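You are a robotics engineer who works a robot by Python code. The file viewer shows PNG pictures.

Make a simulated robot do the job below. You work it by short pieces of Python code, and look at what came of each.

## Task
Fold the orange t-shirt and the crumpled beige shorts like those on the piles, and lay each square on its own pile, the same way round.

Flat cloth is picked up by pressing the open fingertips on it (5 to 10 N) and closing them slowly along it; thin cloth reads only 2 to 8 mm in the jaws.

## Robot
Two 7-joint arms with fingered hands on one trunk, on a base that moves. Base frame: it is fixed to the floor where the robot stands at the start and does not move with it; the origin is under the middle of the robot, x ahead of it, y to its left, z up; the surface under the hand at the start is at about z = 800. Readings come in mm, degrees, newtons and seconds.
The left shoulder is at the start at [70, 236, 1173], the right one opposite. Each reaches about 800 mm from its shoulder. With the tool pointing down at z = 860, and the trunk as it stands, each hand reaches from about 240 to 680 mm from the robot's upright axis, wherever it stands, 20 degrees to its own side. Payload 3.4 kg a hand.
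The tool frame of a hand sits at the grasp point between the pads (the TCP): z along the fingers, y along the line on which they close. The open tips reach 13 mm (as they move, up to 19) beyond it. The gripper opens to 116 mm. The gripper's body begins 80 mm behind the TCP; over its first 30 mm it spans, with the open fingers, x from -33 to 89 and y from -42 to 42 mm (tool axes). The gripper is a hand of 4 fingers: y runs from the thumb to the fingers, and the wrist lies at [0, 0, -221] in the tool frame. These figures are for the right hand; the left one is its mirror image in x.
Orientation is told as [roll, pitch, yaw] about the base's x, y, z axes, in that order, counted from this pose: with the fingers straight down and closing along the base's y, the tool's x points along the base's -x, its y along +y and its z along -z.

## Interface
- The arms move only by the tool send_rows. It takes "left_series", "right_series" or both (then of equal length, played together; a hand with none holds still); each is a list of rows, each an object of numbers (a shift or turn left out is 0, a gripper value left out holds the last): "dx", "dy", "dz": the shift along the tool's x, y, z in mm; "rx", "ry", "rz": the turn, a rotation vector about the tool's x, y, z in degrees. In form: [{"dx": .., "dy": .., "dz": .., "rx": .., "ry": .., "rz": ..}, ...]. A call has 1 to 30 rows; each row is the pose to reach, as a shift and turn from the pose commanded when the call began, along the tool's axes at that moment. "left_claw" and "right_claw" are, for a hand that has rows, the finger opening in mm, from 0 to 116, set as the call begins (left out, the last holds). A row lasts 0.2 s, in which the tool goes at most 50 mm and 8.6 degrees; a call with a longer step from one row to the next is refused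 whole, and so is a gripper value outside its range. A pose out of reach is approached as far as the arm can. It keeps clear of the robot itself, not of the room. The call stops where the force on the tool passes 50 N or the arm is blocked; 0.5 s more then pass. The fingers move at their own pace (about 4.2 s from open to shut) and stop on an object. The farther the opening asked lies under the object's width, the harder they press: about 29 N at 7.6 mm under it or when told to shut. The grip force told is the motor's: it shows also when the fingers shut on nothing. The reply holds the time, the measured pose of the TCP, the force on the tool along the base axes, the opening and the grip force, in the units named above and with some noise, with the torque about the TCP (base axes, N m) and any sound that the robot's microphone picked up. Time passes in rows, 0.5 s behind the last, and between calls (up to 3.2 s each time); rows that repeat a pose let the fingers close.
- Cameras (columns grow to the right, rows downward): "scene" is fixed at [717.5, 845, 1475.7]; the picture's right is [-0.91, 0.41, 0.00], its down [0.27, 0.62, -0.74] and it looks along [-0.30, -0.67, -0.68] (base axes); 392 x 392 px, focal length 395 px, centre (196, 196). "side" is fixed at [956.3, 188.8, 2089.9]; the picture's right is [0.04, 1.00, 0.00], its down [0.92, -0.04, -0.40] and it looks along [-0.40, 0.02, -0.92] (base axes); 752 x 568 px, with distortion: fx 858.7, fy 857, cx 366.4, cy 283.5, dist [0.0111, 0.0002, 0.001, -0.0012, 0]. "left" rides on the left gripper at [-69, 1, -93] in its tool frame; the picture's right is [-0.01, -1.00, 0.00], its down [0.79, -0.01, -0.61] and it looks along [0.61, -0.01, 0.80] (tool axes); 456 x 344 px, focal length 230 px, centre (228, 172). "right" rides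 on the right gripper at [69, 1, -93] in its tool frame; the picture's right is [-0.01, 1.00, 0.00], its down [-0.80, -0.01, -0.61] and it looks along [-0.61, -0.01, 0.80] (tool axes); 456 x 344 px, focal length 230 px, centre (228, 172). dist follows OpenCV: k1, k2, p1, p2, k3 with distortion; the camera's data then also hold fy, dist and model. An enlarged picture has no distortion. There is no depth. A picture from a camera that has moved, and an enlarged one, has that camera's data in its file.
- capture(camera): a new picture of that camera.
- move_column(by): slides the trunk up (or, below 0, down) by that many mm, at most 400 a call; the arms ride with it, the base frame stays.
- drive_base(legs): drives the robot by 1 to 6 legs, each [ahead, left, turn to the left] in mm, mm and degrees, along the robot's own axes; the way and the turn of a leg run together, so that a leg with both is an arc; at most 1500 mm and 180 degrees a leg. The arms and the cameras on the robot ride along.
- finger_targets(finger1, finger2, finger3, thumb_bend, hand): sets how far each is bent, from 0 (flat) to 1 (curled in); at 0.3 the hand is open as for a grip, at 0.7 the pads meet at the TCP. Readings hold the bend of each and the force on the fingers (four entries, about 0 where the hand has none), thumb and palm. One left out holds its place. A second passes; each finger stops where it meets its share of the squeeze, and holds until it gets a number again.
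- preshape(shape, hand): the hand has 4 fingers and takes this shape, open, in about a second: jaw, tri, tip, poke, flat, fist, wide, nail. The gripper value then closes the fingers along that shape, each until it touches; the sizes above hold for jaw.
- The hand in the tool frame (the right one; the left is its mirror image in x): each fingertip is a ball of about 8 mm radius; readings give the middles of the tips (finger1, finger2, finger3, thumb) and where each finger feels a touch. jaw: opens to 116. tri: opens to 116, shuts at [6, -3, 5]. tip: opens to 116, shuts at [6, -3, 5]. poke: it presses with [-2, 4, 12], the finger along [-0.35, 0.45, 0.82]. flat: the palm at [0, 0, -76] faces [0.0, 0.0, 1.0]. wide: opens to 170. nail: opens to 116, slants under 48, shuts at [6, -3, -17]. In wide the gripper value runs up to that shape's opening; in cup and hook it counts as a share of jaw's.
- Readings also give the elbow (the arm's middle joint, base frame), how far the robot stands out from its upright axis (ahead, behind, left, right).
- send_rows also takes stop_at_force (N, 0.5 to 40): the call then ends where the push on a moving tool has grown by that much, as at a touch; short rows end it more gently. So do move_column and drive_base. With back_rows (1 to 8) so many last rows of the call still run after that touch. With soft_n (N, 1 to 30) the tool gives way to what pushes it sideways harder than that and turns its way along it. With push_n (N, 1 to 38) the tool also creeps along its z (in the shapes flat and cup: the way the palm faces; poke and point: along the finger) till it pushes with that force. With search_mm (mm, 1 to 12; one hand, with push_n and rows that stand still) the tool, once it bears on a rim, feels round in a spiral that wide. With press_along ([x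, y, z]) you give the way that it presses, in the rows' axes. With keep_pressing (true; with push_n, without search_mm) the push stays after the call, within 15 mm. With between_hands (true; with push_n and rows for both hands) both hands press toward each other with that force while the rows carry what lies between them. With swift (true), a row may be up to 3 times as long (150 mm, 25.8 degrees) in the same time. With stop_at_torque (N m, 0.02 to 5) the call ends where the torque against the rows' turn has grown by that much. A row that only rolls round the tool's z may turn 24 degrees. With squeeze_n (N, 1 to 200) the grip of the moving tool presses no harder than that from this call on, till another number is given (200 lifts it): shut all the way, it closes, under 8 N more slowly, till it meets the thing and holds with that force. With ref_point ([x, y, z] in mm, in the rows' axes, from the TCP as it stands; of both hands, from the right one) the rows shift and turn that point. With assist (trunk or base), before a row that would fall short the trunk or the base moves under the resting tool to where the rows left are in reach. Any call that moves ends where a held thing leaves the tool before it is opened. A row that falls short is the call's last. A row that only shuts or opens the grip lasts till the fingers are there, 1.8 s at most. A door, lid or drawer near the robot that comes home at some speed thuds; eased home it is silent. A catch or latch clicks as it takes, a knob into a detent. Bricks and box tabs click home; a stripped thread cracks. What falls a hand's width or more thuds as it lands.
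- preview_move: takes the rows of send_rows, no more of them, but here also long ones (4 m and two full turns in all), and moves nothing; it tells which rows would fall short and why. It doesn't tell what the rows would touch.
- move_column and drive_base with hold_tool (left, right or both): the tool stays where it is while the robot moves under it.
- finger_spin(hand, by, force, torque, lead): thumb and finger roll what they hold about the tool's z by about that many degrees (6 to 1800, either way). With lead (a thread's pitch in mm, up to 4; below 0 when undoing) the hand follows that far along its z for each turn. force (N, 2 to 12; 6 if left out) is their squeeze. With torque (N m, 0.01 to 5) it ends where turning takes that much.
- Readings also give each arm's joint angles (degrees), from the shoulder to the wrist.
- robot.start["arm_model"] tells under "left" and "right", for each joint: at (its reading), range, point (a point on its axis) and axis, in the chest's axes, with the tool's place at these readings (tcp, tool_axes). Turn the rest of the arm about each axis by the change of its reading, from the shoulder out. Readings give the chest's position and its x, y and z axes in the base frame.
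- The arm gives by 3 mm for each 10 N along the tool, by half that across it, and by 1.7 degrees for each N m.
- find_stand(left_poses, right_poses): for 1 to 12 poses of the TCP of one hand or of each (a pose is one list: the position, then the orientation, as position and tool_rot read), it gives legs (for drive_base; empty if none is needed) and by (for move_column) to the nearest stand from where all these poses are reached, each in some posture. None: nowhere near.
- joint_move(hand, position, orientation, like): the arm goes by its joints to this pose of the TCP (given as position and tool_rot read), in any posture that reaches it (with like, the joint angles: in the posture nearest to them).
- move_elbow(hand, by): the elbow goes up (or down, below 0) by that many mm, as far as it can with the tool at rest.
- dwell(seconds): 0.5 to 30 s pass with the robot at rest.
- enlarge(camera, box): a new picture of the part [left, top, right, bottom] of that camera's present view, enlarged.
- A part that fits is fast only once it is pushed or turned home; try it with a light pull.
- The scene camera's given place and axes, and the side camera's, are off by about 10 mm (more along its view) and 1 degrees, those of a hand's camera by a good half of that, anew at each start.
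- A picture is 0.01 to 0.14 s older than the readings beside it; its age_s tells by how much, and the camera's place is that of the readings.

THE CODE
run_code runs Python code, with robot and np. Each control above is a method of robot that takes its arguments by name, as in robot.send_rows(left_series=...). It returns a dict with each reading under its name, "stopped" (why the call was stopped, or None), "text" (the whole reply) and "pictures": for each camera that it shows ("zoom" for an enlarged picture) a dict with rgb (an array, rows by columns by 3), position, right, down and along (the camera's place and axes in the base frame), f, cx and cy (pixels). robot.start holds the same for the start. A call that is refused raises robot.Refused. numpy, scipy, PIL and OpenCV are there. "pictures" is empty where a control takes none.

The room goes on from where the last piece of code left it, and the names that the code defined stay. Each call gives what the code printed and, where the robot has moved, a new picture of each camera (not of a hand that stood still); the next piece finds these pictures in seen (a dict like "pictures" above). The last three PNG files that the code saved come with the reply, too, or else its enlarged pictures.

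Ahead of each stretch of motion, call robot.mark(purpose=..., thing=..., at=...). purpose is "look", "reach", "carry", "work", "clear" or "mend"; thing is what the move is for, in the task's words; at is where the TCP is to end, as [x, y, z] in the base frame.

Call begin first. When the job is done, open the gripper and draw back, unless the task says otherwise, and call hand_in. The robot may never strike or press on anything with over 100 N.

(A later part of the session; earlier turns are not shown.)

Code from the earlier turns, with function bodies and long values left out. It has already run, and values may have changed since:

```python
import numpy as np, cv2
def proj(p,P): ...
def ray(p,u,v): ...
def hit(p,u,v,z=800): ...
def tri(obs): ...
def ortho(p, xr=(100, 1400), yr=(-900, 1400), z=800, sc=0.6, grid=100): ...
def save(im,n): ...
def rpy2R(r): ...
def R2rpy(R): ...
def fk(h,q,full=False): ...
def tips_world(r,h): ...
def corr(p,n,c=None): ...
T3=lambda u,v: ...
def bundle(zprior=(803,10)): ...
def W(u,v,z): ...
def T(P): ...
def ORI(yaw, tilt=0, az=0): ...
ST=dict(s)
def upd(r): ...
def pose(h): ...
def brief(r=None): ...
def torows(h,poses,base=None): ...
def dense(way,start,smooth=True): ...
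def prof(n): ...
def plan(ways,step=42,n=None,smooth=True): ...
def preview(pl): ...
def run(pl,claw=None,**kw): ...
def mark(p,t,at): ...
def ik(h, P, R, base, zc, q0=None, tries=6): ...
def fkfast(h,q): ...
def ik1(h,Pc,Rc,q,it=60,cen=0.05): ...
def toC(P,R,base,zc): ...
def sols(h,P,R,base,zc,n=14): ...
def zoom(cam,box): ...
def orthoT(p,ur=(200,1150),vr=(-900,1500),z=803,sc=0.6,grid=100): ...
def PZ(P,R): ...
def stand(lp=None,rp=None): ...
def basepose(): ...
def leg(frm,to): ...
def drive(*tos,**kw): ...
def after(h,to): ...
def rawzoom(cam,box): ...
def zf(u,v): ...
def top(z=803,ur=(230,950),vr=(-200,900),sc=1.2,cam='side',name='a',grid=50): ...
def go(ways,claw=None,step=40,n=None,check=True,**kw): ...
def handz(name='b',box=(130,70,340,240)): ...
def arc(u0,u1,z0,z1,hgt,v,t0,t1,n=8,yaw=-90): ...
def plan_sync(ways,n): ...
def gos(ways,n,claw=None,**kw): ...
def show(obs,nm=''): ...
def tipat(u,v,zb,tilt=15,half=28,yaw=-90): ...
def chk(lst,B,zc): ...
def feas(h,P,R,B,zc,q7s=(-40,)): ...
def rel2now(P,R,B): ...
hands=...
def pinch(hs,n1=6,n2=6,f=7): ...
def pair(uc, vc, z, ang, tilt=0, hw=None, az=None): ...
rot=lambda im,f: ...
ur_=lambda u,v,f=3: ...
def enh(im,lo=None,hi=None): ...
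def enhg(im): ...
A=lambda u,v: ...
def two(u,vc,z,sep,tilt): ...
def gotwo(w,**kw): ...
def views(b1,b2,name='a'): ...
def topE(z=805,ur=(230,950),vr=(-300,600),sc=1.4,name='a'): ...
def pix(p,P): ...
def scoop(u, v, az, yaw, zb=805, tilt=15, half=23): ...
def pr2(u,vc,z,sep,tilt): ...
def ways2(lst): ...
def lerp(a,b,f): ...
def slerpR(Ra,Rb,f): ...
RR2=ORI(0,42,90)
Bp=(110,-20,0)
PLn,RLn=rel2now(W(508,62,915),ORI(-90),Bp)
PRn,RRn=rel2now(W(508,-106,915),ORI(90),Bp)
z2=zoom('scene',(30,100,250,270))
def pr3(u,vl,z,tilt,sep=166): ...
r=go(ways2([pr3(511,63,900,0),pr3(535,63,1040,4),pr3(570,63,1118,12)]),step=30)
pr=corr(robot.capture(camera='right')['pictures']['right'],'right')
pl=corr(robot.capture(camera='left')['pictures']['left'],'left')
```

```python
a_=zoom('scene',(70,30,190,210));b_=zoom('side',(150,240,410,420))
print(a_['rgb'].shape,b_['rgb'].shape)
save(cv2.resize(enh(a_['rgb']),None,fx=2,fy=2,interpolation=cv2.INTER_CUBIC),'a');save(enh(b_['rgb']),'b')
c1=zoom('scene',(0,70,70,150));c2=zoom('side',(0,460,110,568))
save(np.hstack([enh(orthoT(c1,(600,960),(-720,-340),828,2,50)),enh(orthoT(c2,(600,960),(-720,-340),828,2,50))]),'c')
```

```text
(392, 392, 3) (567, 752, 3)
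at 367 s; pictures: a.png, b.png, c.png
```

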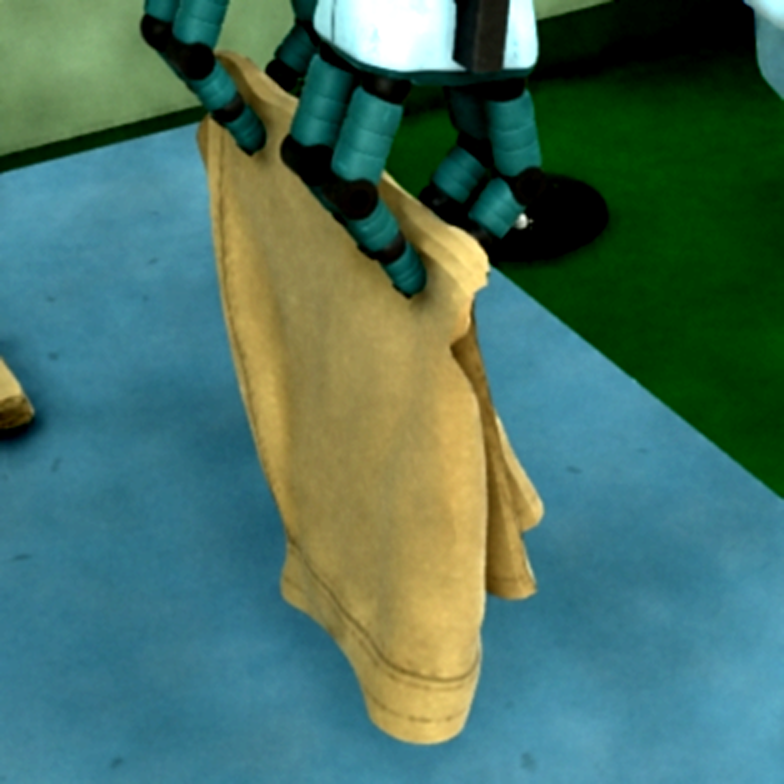

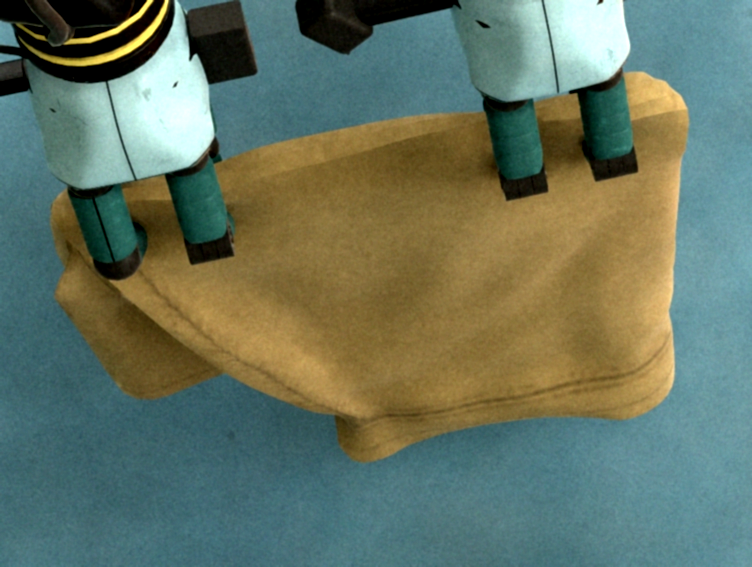

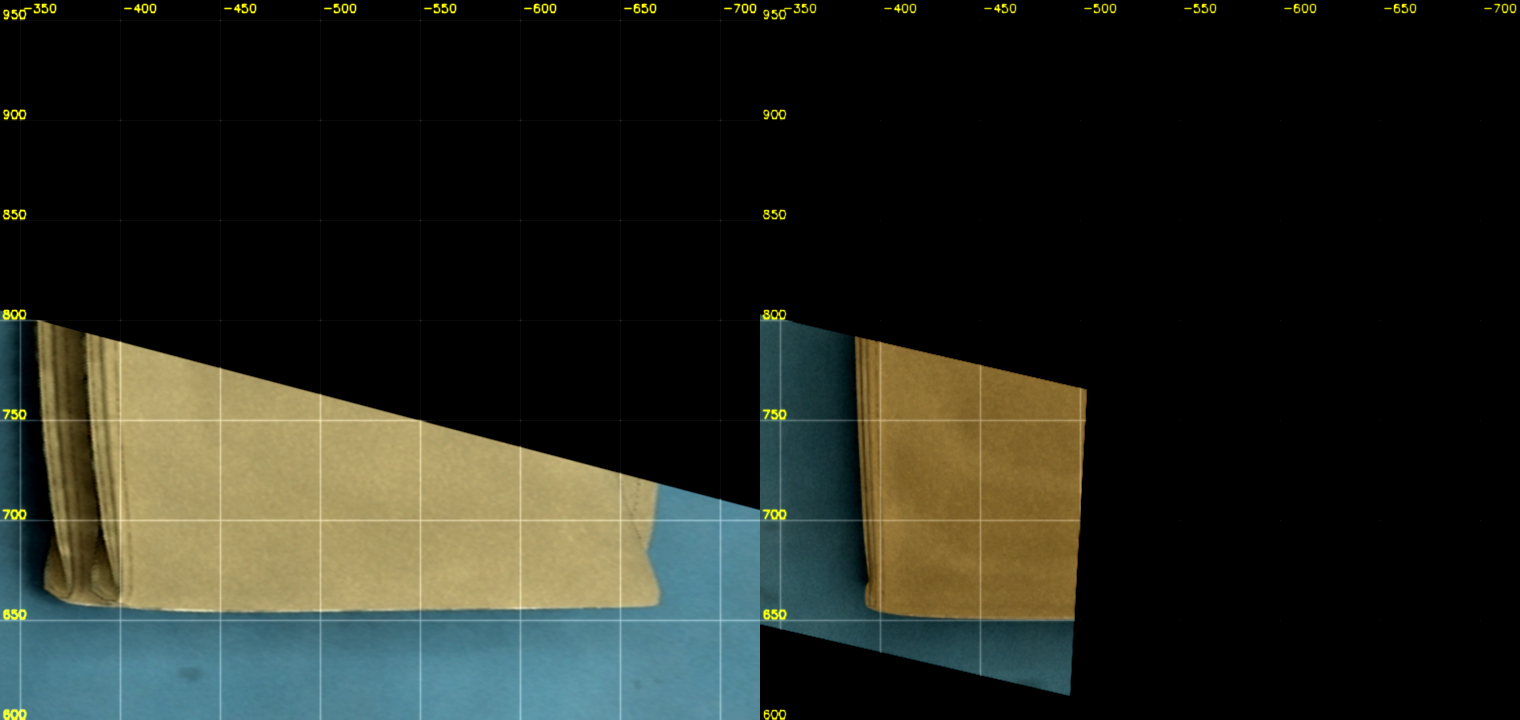

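```python
show([(a_,143,299),(b_,362,461)]);show([(a_,205,371),(b_,640,416)]);show([(a_,243,134),(b_,684,105)])
Bq=(222,-480,0)
r=drive(Bq);brief()
pr=corr(robot.capture(camera='right')['pictures']['right'],'right');pl=corr(robot.capture(camera='left')['pictures']['left'],'left')
save(cv2.resize(np.hstack([enh(pl['rgb']),enh(pr['rgb'])]),None,fx=1.7,fy=1.7,interpolation=cv2.INTER_CUBIC),'c')
hands((560,1000),(-780,-320),828,1.6,'b')
```

```text
[616.  -55.9 859.5] [0.4, 0.4]
 [619.1  88.6 859. ] [5.8, 5.8]
 [ 569.2  121.7 1128.7] [5.0, 5.0]
left uvz [ 681.4 -410.1 1115.7] rot [11.9, 0.0, -79.9] F [0.5, -0.8, -0.9] w 17.2 g 28.9 q [100, 31, -76, 104, 92, -104, 73]
right uvz [ 678.6 -574.8 1114.9] rot [-12.1, 0.4, 100.2] F [-0.8, 0.7, -1.5] w 13.6 g 29.2 q [106, 33, -82, 105, 96, -99, -107]
t 371.8 stopped None base [ 221.4 -486.9] -0.5 chest z 1189.9
at 372 s; pictures: scene, right, left, side, c.png, b.png
```

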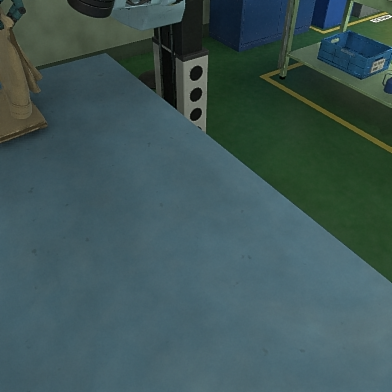

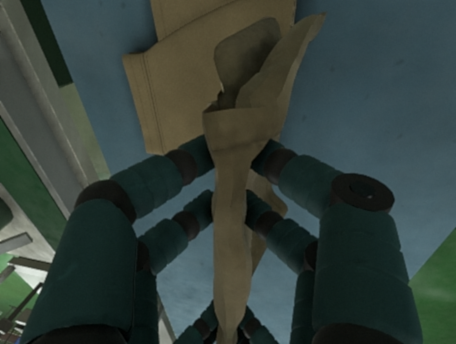

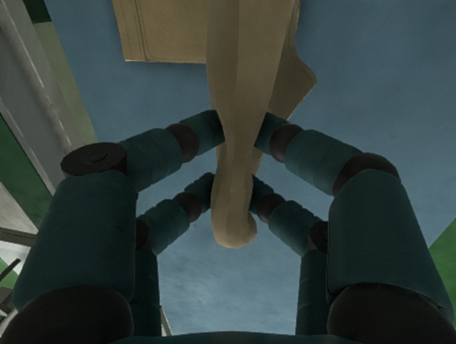

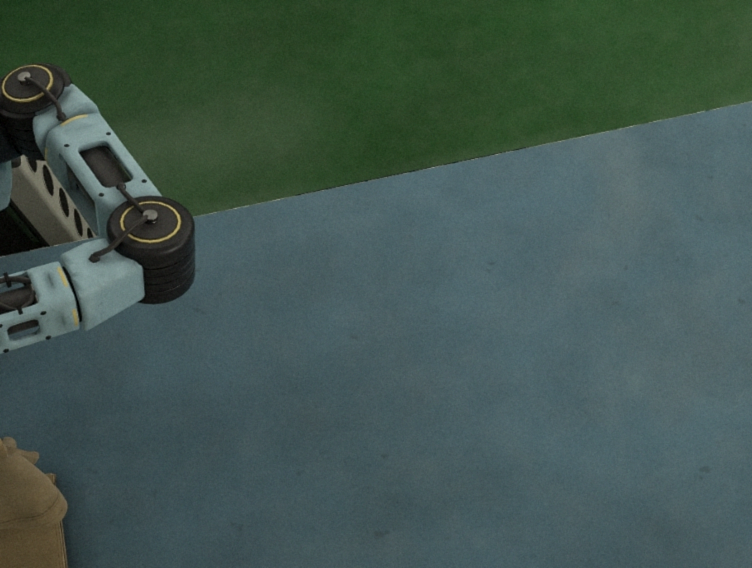

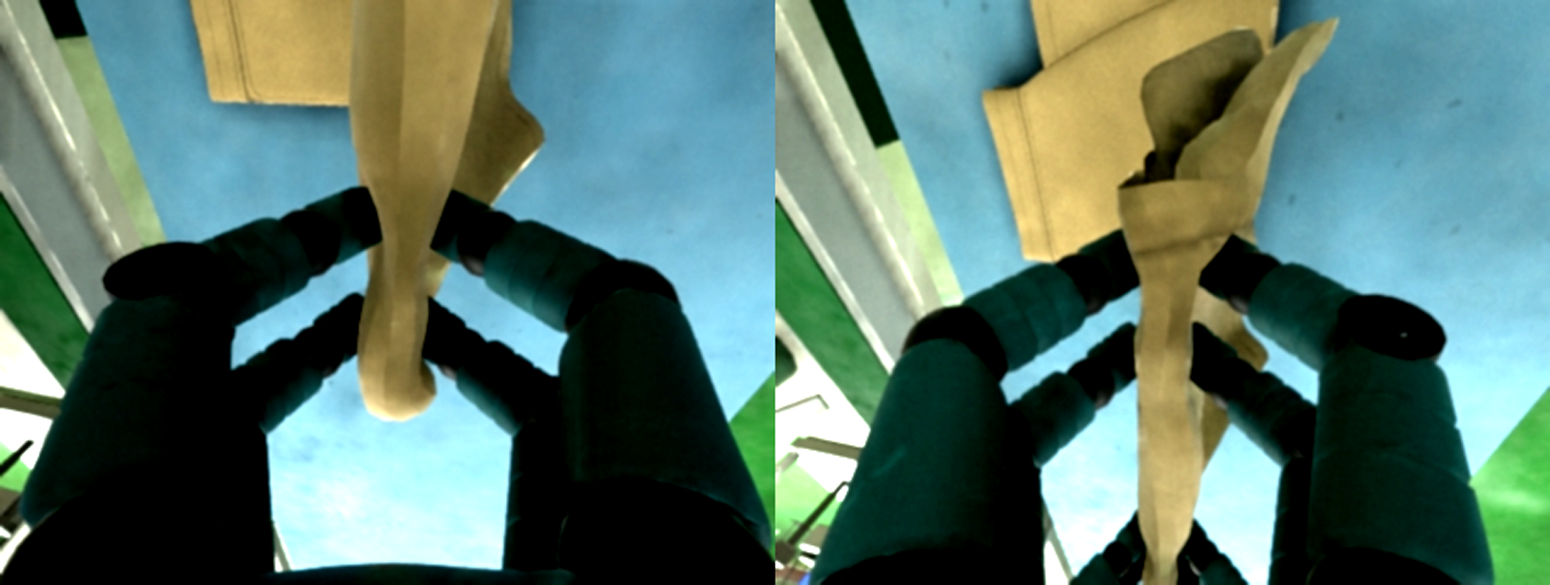

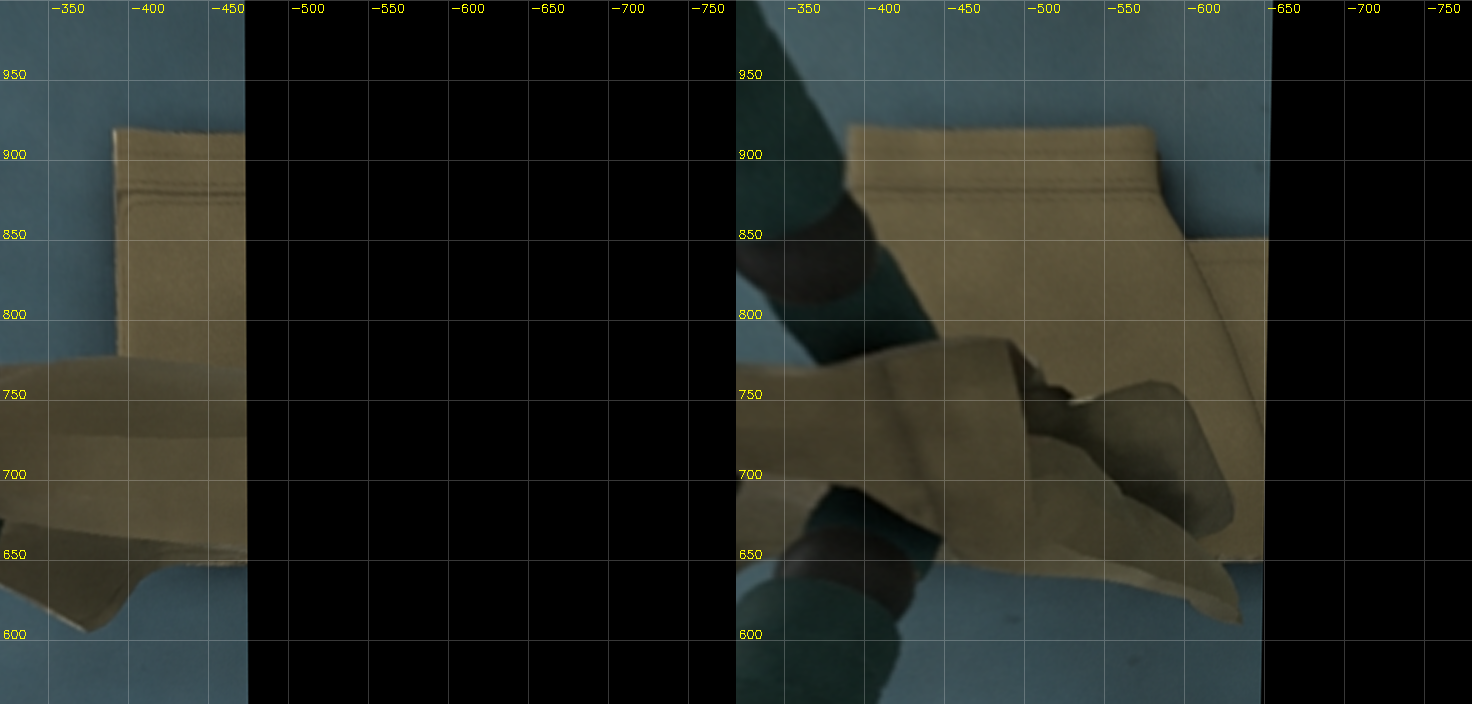

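```python
VL=-452;S=165
L=[pr3(800,-440,1122,28,S),pr3(918,VL,1112,42,S),pr3(916,VL,1062,43,S)]
r=go(ways2(L),step=28)
pr=corr(robot.capture(camera='right')['pictures']['right'],'right');pl=corr(robot.capture(camera='left')['pictures']['left'],'left')
save(cv2.resize(np.hstack([enh(pl['rgb']),enh(pr['rgb'])]),None,fx=1.7,fy=1.7,interpolation=cv2.INTER_CUBIC),'c')
```

```text
left uvz [ 916.2 -453.7 1061.6] rot [42.9, -0.1, -79.3] F [0.2, -0.1, -0.9] w 16.0 g 29.0 q [94, 13, -89, 68, 56, -70, 62]
right uvz [ 916.3 -619.2 1061.5] rot [-43.0, 0.1, 100.6] F [-0.5, 1.4, -1.0] w 12.2 g 28.4 q [95, 28, -92, 78, 59, -65, -123]
t 376.9 stopped None base [ 221.4 -487.1] -0.5 chest z 1190.0
at 377 s; pictures: scene, right, left, side, c.png
```

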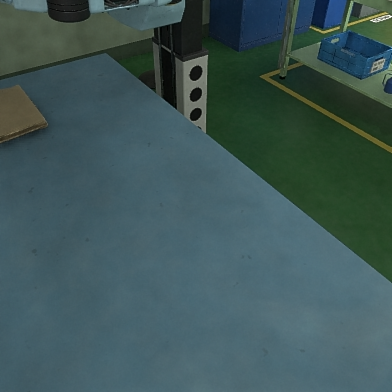

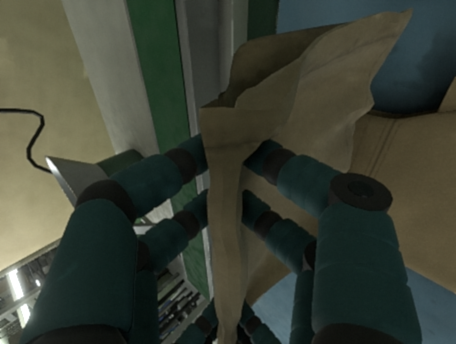

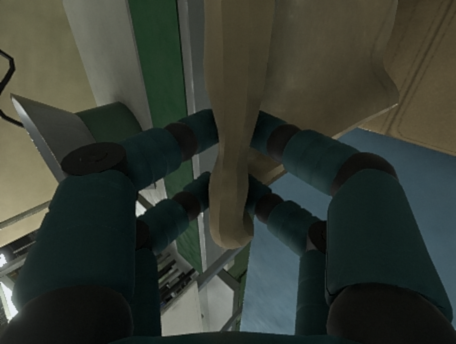

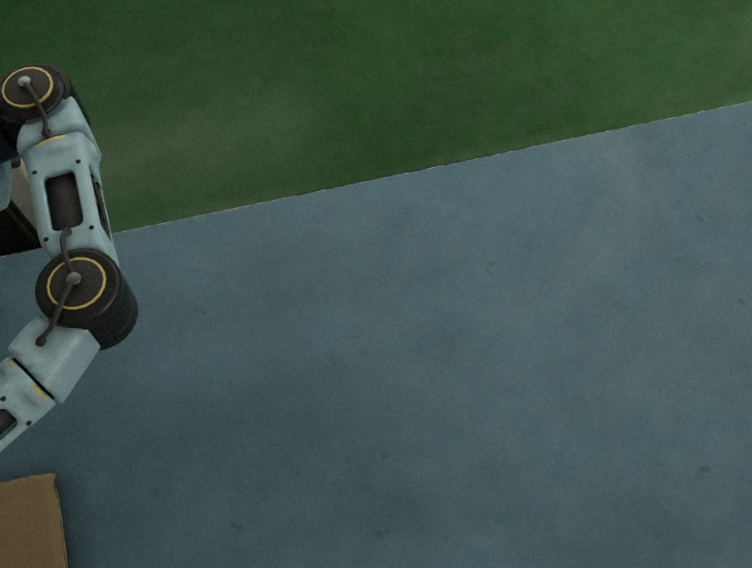

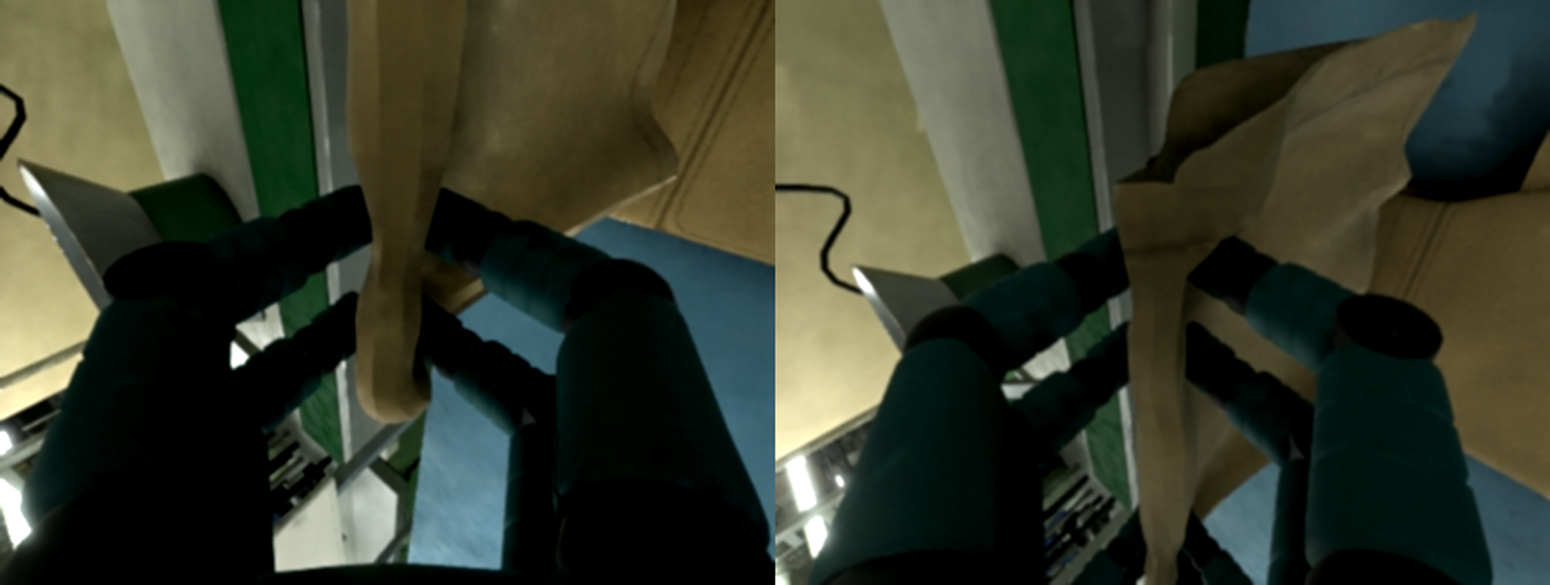

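```python
L=[pr3(897,VL,1022,44,S),pr3(830,VL,986,45,S),pr3(770,VL,937,45,S),pr3(712,VL,884,45,S)]
r=go(ways2(L),step=20)
pr=corr(robot.capture(camera='right')['pictures']['right'],'right');pl=corr(robot.capture(camera='left')['pictures']['left'],'left')
save(cv2.resize(np.hstack([enh(pl['rgb']),enh(pr['rgb'])]),None,fx=1.7,fy=1.7,interpolation=cv2.INTER_CUBIC),'c')
c1=zoom('scene',(0,50,100,150));c2=zoom('side',(0,440,130,568))
save(np.hstack([cv2.resize(enh(c1['rgb']),(700,700),interpolation=cv2.INTER_CUBIC),cv2.resize(enh(c2['rgb']),(928,700))]),'a')
```

```text
left uvz [ 712.4 -450.9  884.1] rot [44.9, 0.0, -79.4] F [1.3, 0.7, 0.0] w 15.8 g 28.5 q [77, 27, -106, 115, 24, -82, 102]
right uvz [ 711.9 -616.   884.1] rot [-44.9, 0.1, 100.6] F [0.1, 0.2, -0.3] w 12.2 g 28.5 q [78, 45, -108, 124, 21, -75, -82]
t 382.2 stopped None base [ 221.4 -487.1] -0.5 chest z 1189.2
at 382 s; pictures: scene, right, left, side, c.png, a.png
```

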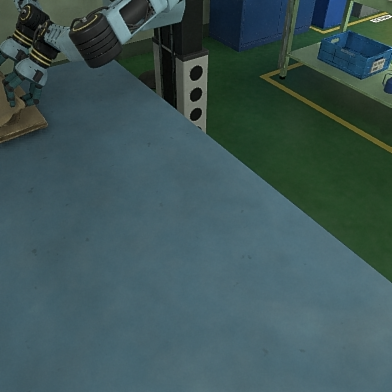

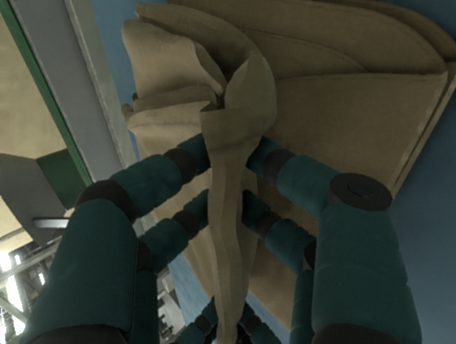

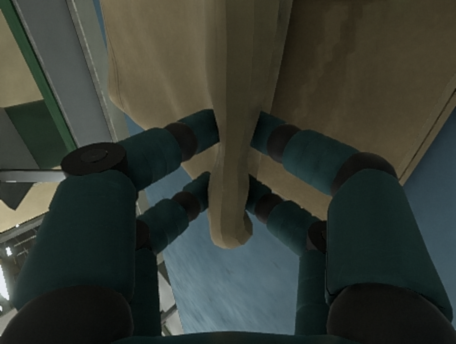

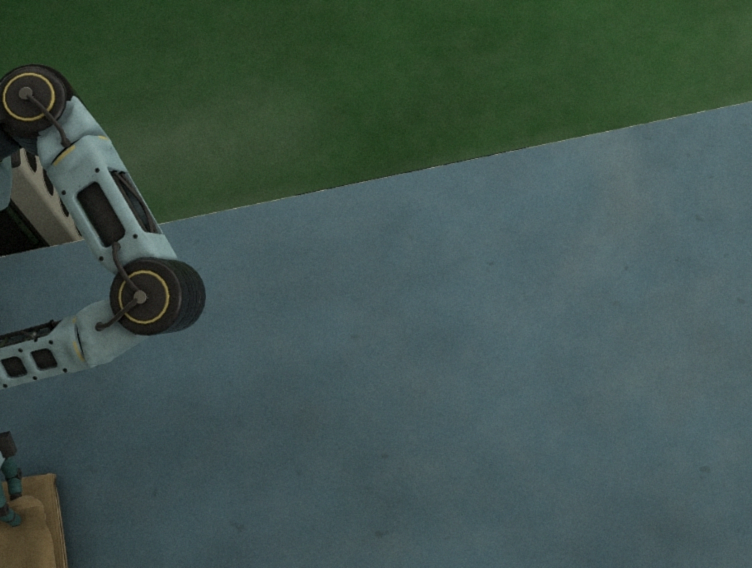

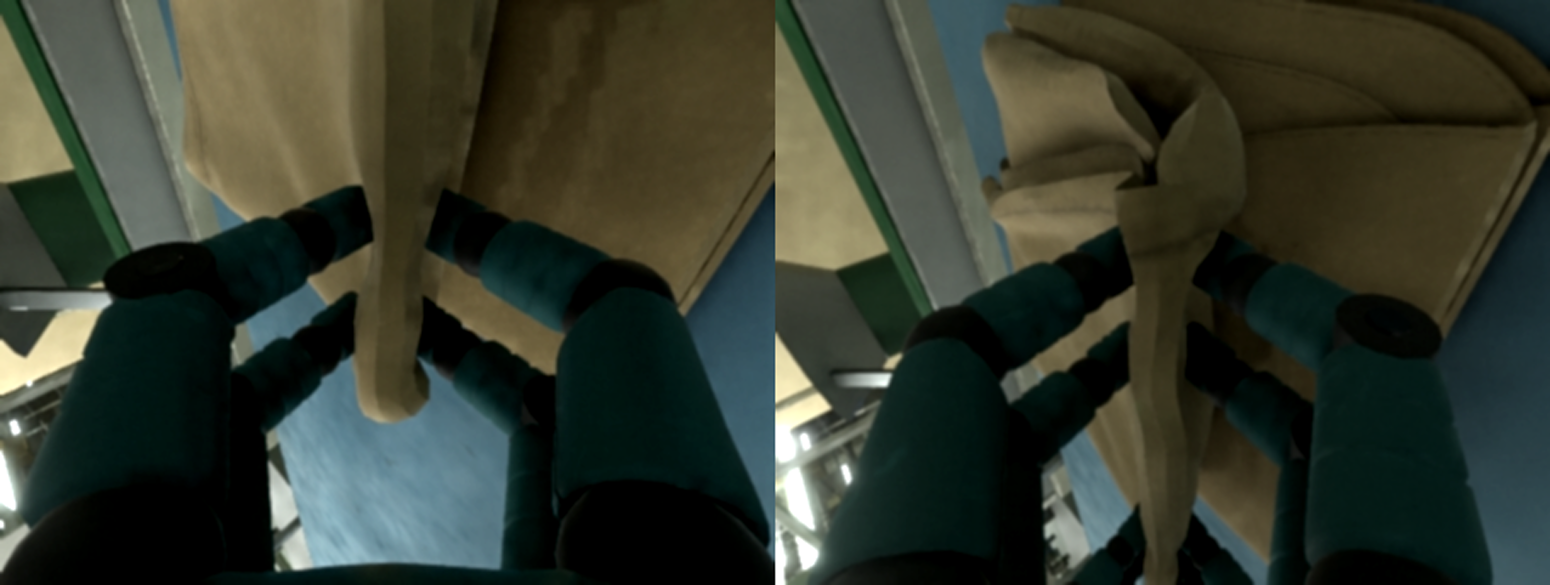

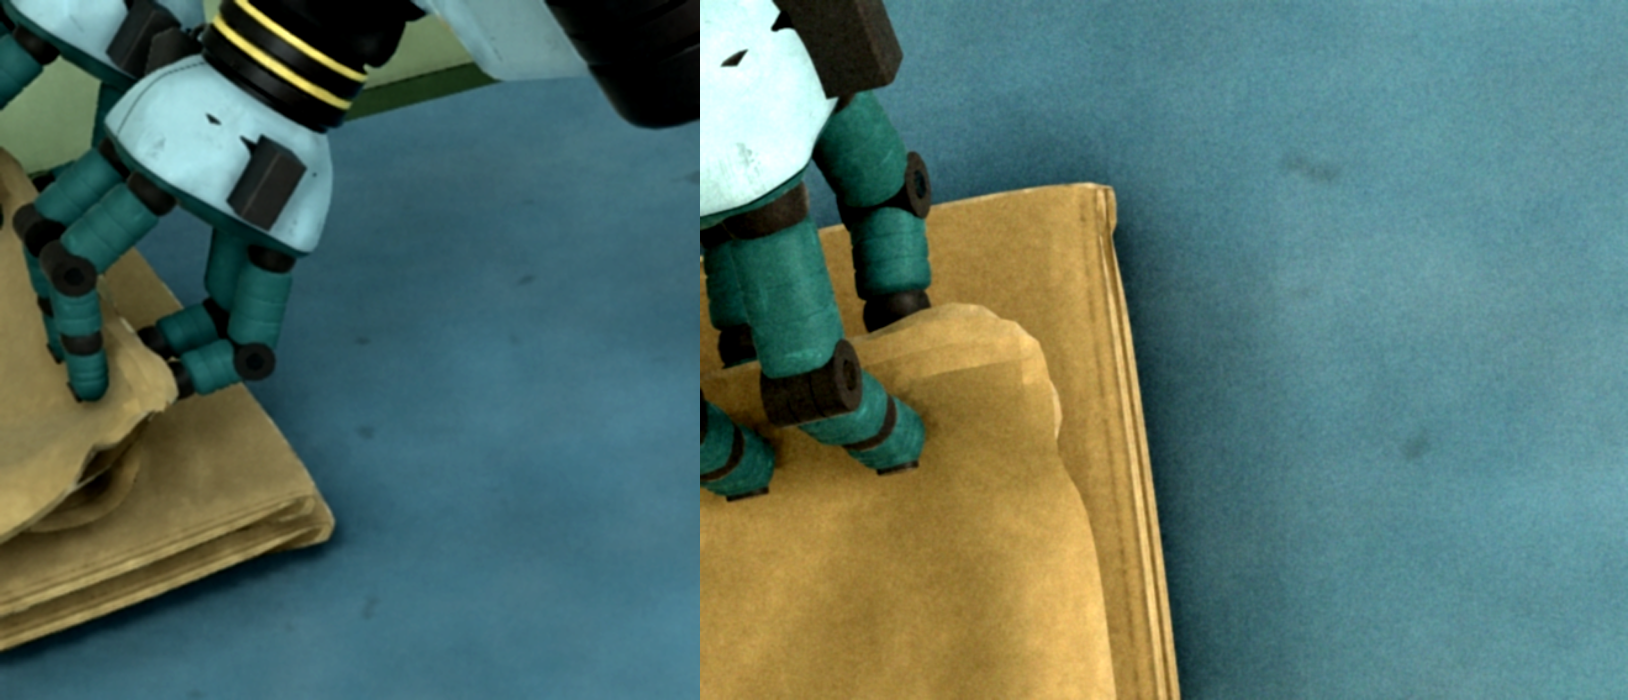

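```python
L=[pr3(690,VL,871,45,S),pr3(673,VL,861,45,S)]
r=go(ways2(L),step=12)
pr=corr(robot.capture(camera='right')['pictures']['right'],'right');pl=corr(robot.capture(camera='left')['pictures']['left'],'left')
save(cv2.resize(np.hstack([enh(pl['rgb']),enh(pr['rgb'])]),None,fx=1.7,fy=1.7,interpolation=cv2.INTER_CUBIC),'c')
c1=zoom('scene',(0,60,90,150));c2=zoom('side',(0,440,130,568))
save(np.hstack([cv2.resize(enh(c1['rgb']),(700,700),interpolation=cv2.INTER_CUBIC),cv2.resize(enh(c2['rgb']),(928,700))]),'a')
hands((600,1000),(-760,-340),843,1.8,'b')
```

```text
left uvz [ 672.7 -452.1  860.6] rot [44.9, 0.0, -79.4] F [1.7, 0.4, 0.5] w 15.8 g 28.8 q [74, 26, -110, 119, 19, -86, 108]
right uvz [ 673.3 -616.9  861.2] rot [-45.1, -0.3, 100.6] F [0.3, 1.2, 0.0] w 12.2 g 29.0 q [74, 46, -111, 129, 13, -78, -78]
t 383.5 stopped None base [ 221.4 -487.1] -0.5 chest z 1189.0
at 383 s; pictures: scene, right, left, side, c.png, a.png, b.png
```

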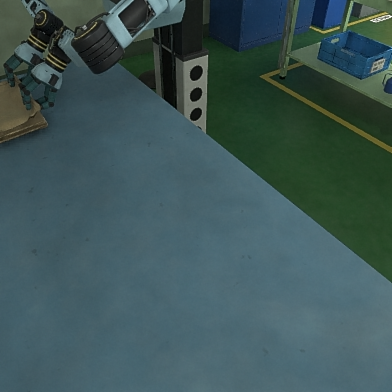

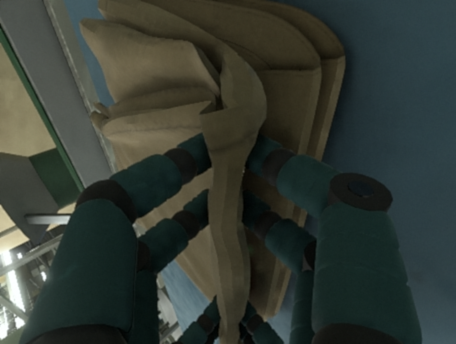

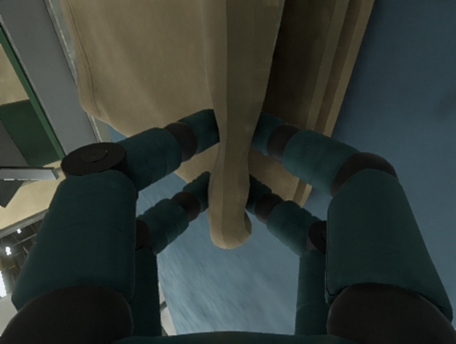

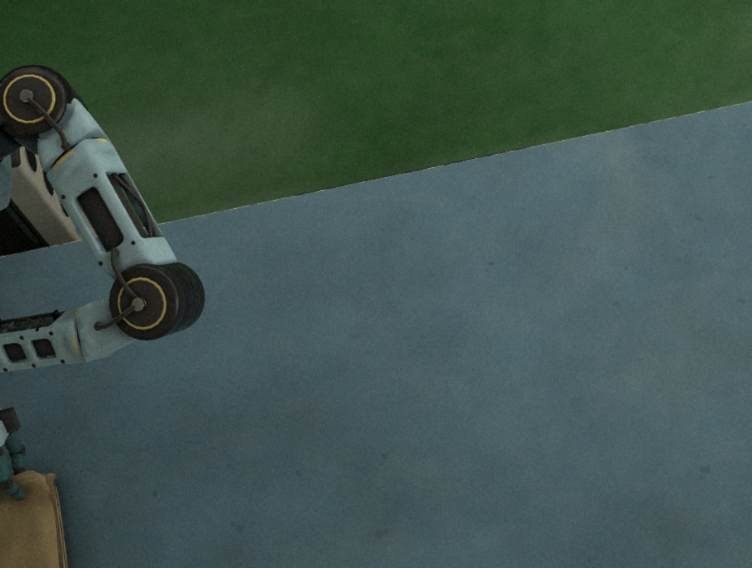

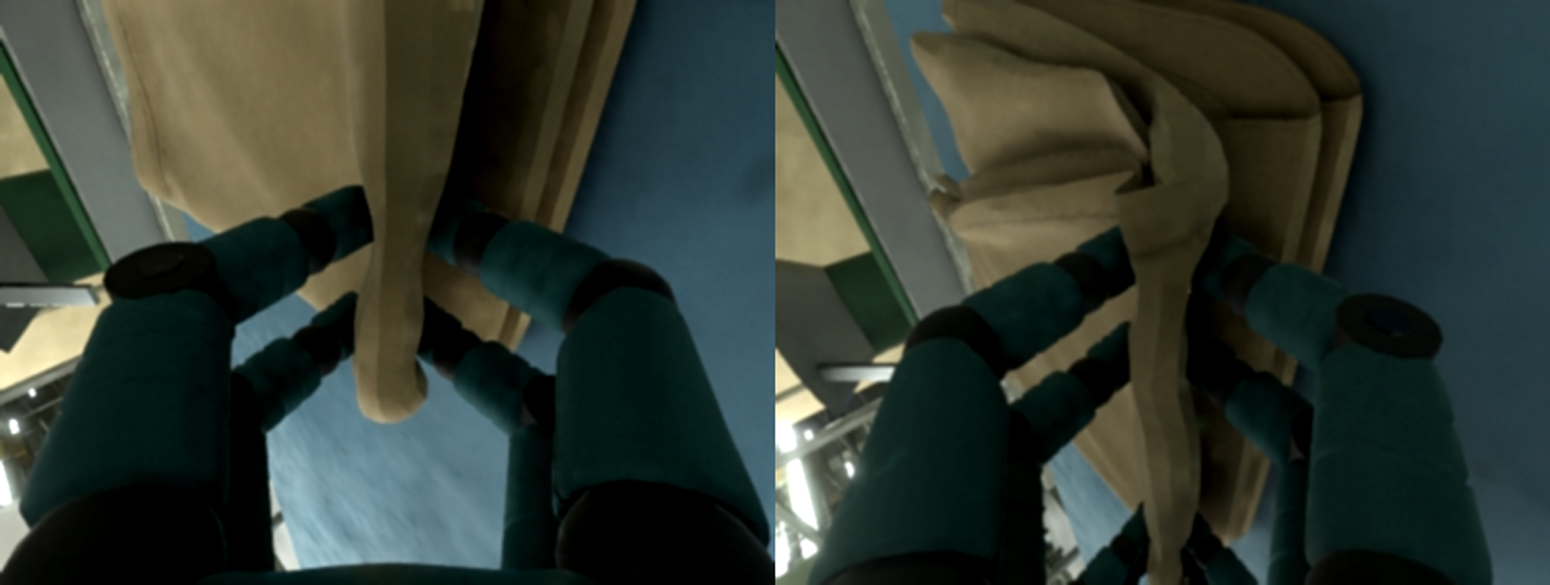

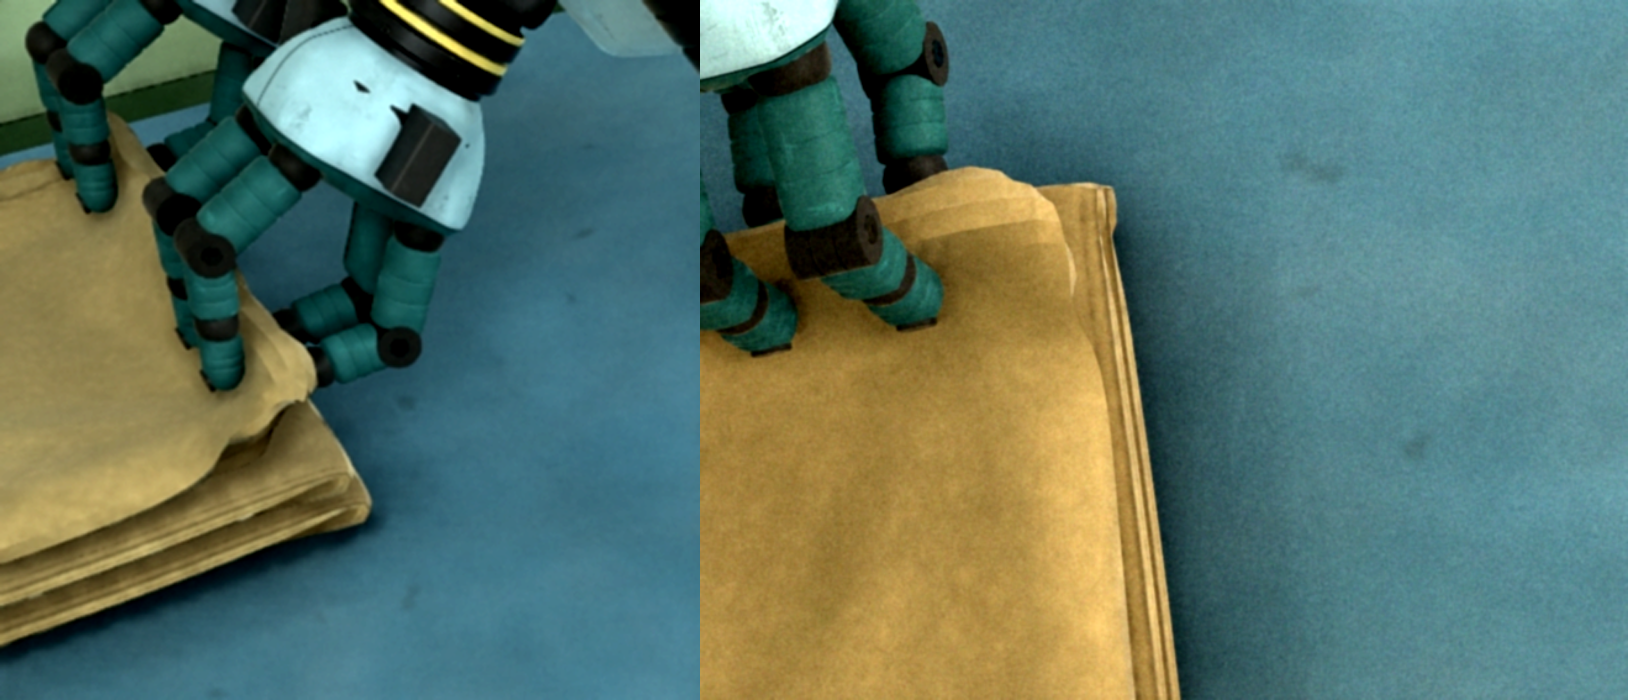

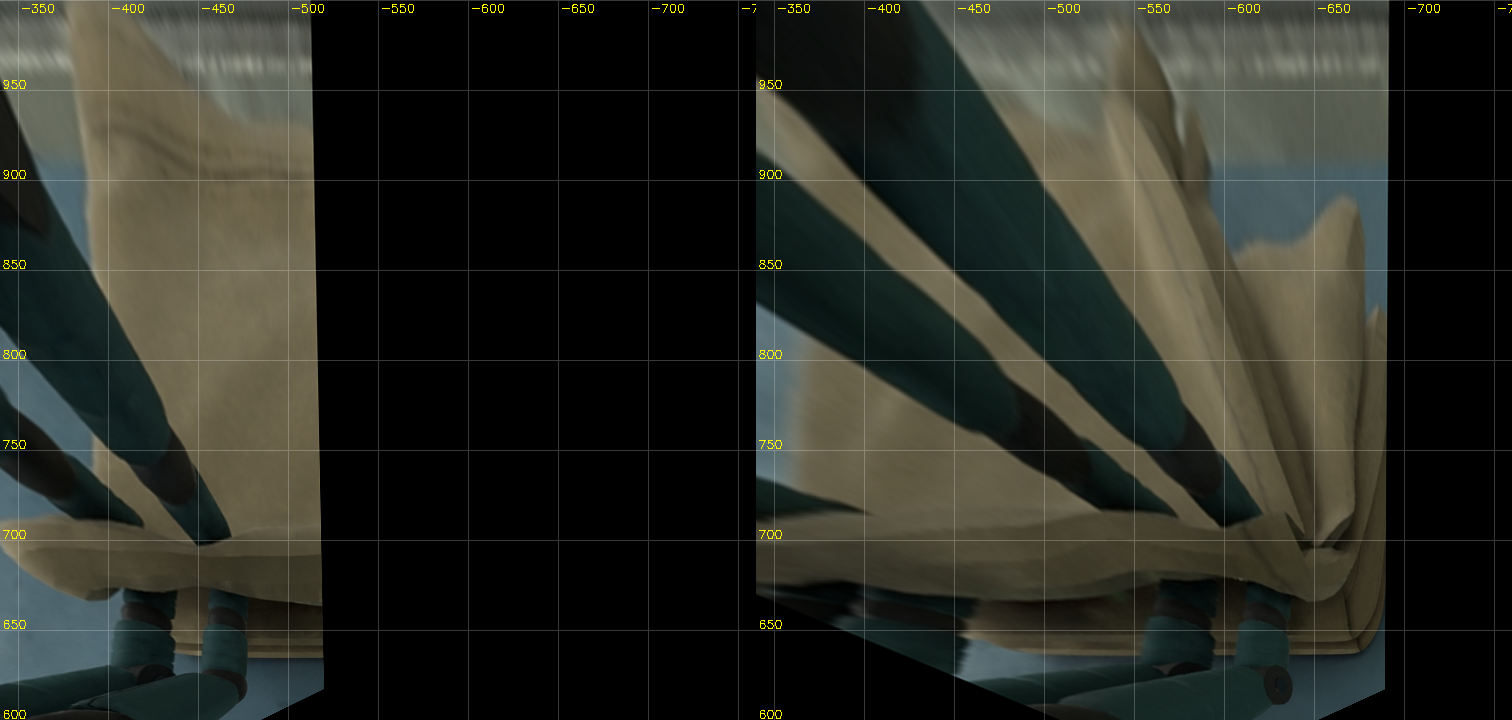

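```python
mark('clear','beige shorts',W(720,-630,1080))
r=go(ways2([pr3(670,VL,868,45,S)]),claw={'left':38,'right':38},n=7)
if r is not None:
    L=[pr3(628,VL,884,40,S),pr3(630,VL,940,28,S),pr3(740,VL+5,1060,8,S+20)]
    r=go(ways2(L),step=25)
pr=corr(robot.capture(camera='right')['pictures']['right'],'right');pl=corr(robot.capture(camera='left')['pictures']['left'],'left')
save(cv2.resize(np.hstack([enh(pl['rgb']),enh(pr['rgb'])]),None,fx=1.7,fy=1.7,interpolation=cv2.INTER_CUBIC),'c')
c1=zoom('scene',(0,70,80,150));c2=zoom('side',(0,440,130,568))
save(np.hstack([cv2.resize(enh(c1['rgb']),(700,700),interpolation=cv2.INTER_CUBIC),cv2.resize(enh(c2['rgb']),(928,700))]),'a')
hands((600,1000),(-760,-340),845,1.8,'b')
```

```text
left uvz [ 670.  -451.8  867.7] rot [44.9, 0.0, -79.4] F [0.4, 0.9, -0.1] w 37.4 g 0.1 q [74, 26, -109, 120, 20, -88, 107]
right uvz [ 669.7 -617.3  867.8] rot [-45.1, -0.3, 101.1] F [-0.8, 0.1, 0.1] w 38.0 g 0.1 q [74, 46, -111, 130, 14, -78, -78]
t 385.9 stopped None base [ 221.4 -487.1] -0.5 chest z 1189.0
left uvz [ 737.9 -447.2 1060.7] rot [8.2, -0.1, -79.2] F [-0.5, 0.4, -0.3] w 37.2 g 0.0 q [91, 20, -75, 86, 82, -102, 65]
right uvz [ 739.7 -630.8 1060.1] rot [-7.9, 0.4, 100.8] F [-1.0, 0.3, -0.4] w 37.9 g 0.0 q [97, 36, -83, 94, 89, -97, -123]
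t 389.1 stopped None base [ 221.4 -487.1] -0.5 chest z 1189.5
at 389 s; pictures: scene, right, left, side, c.png, a.png, b.png
```

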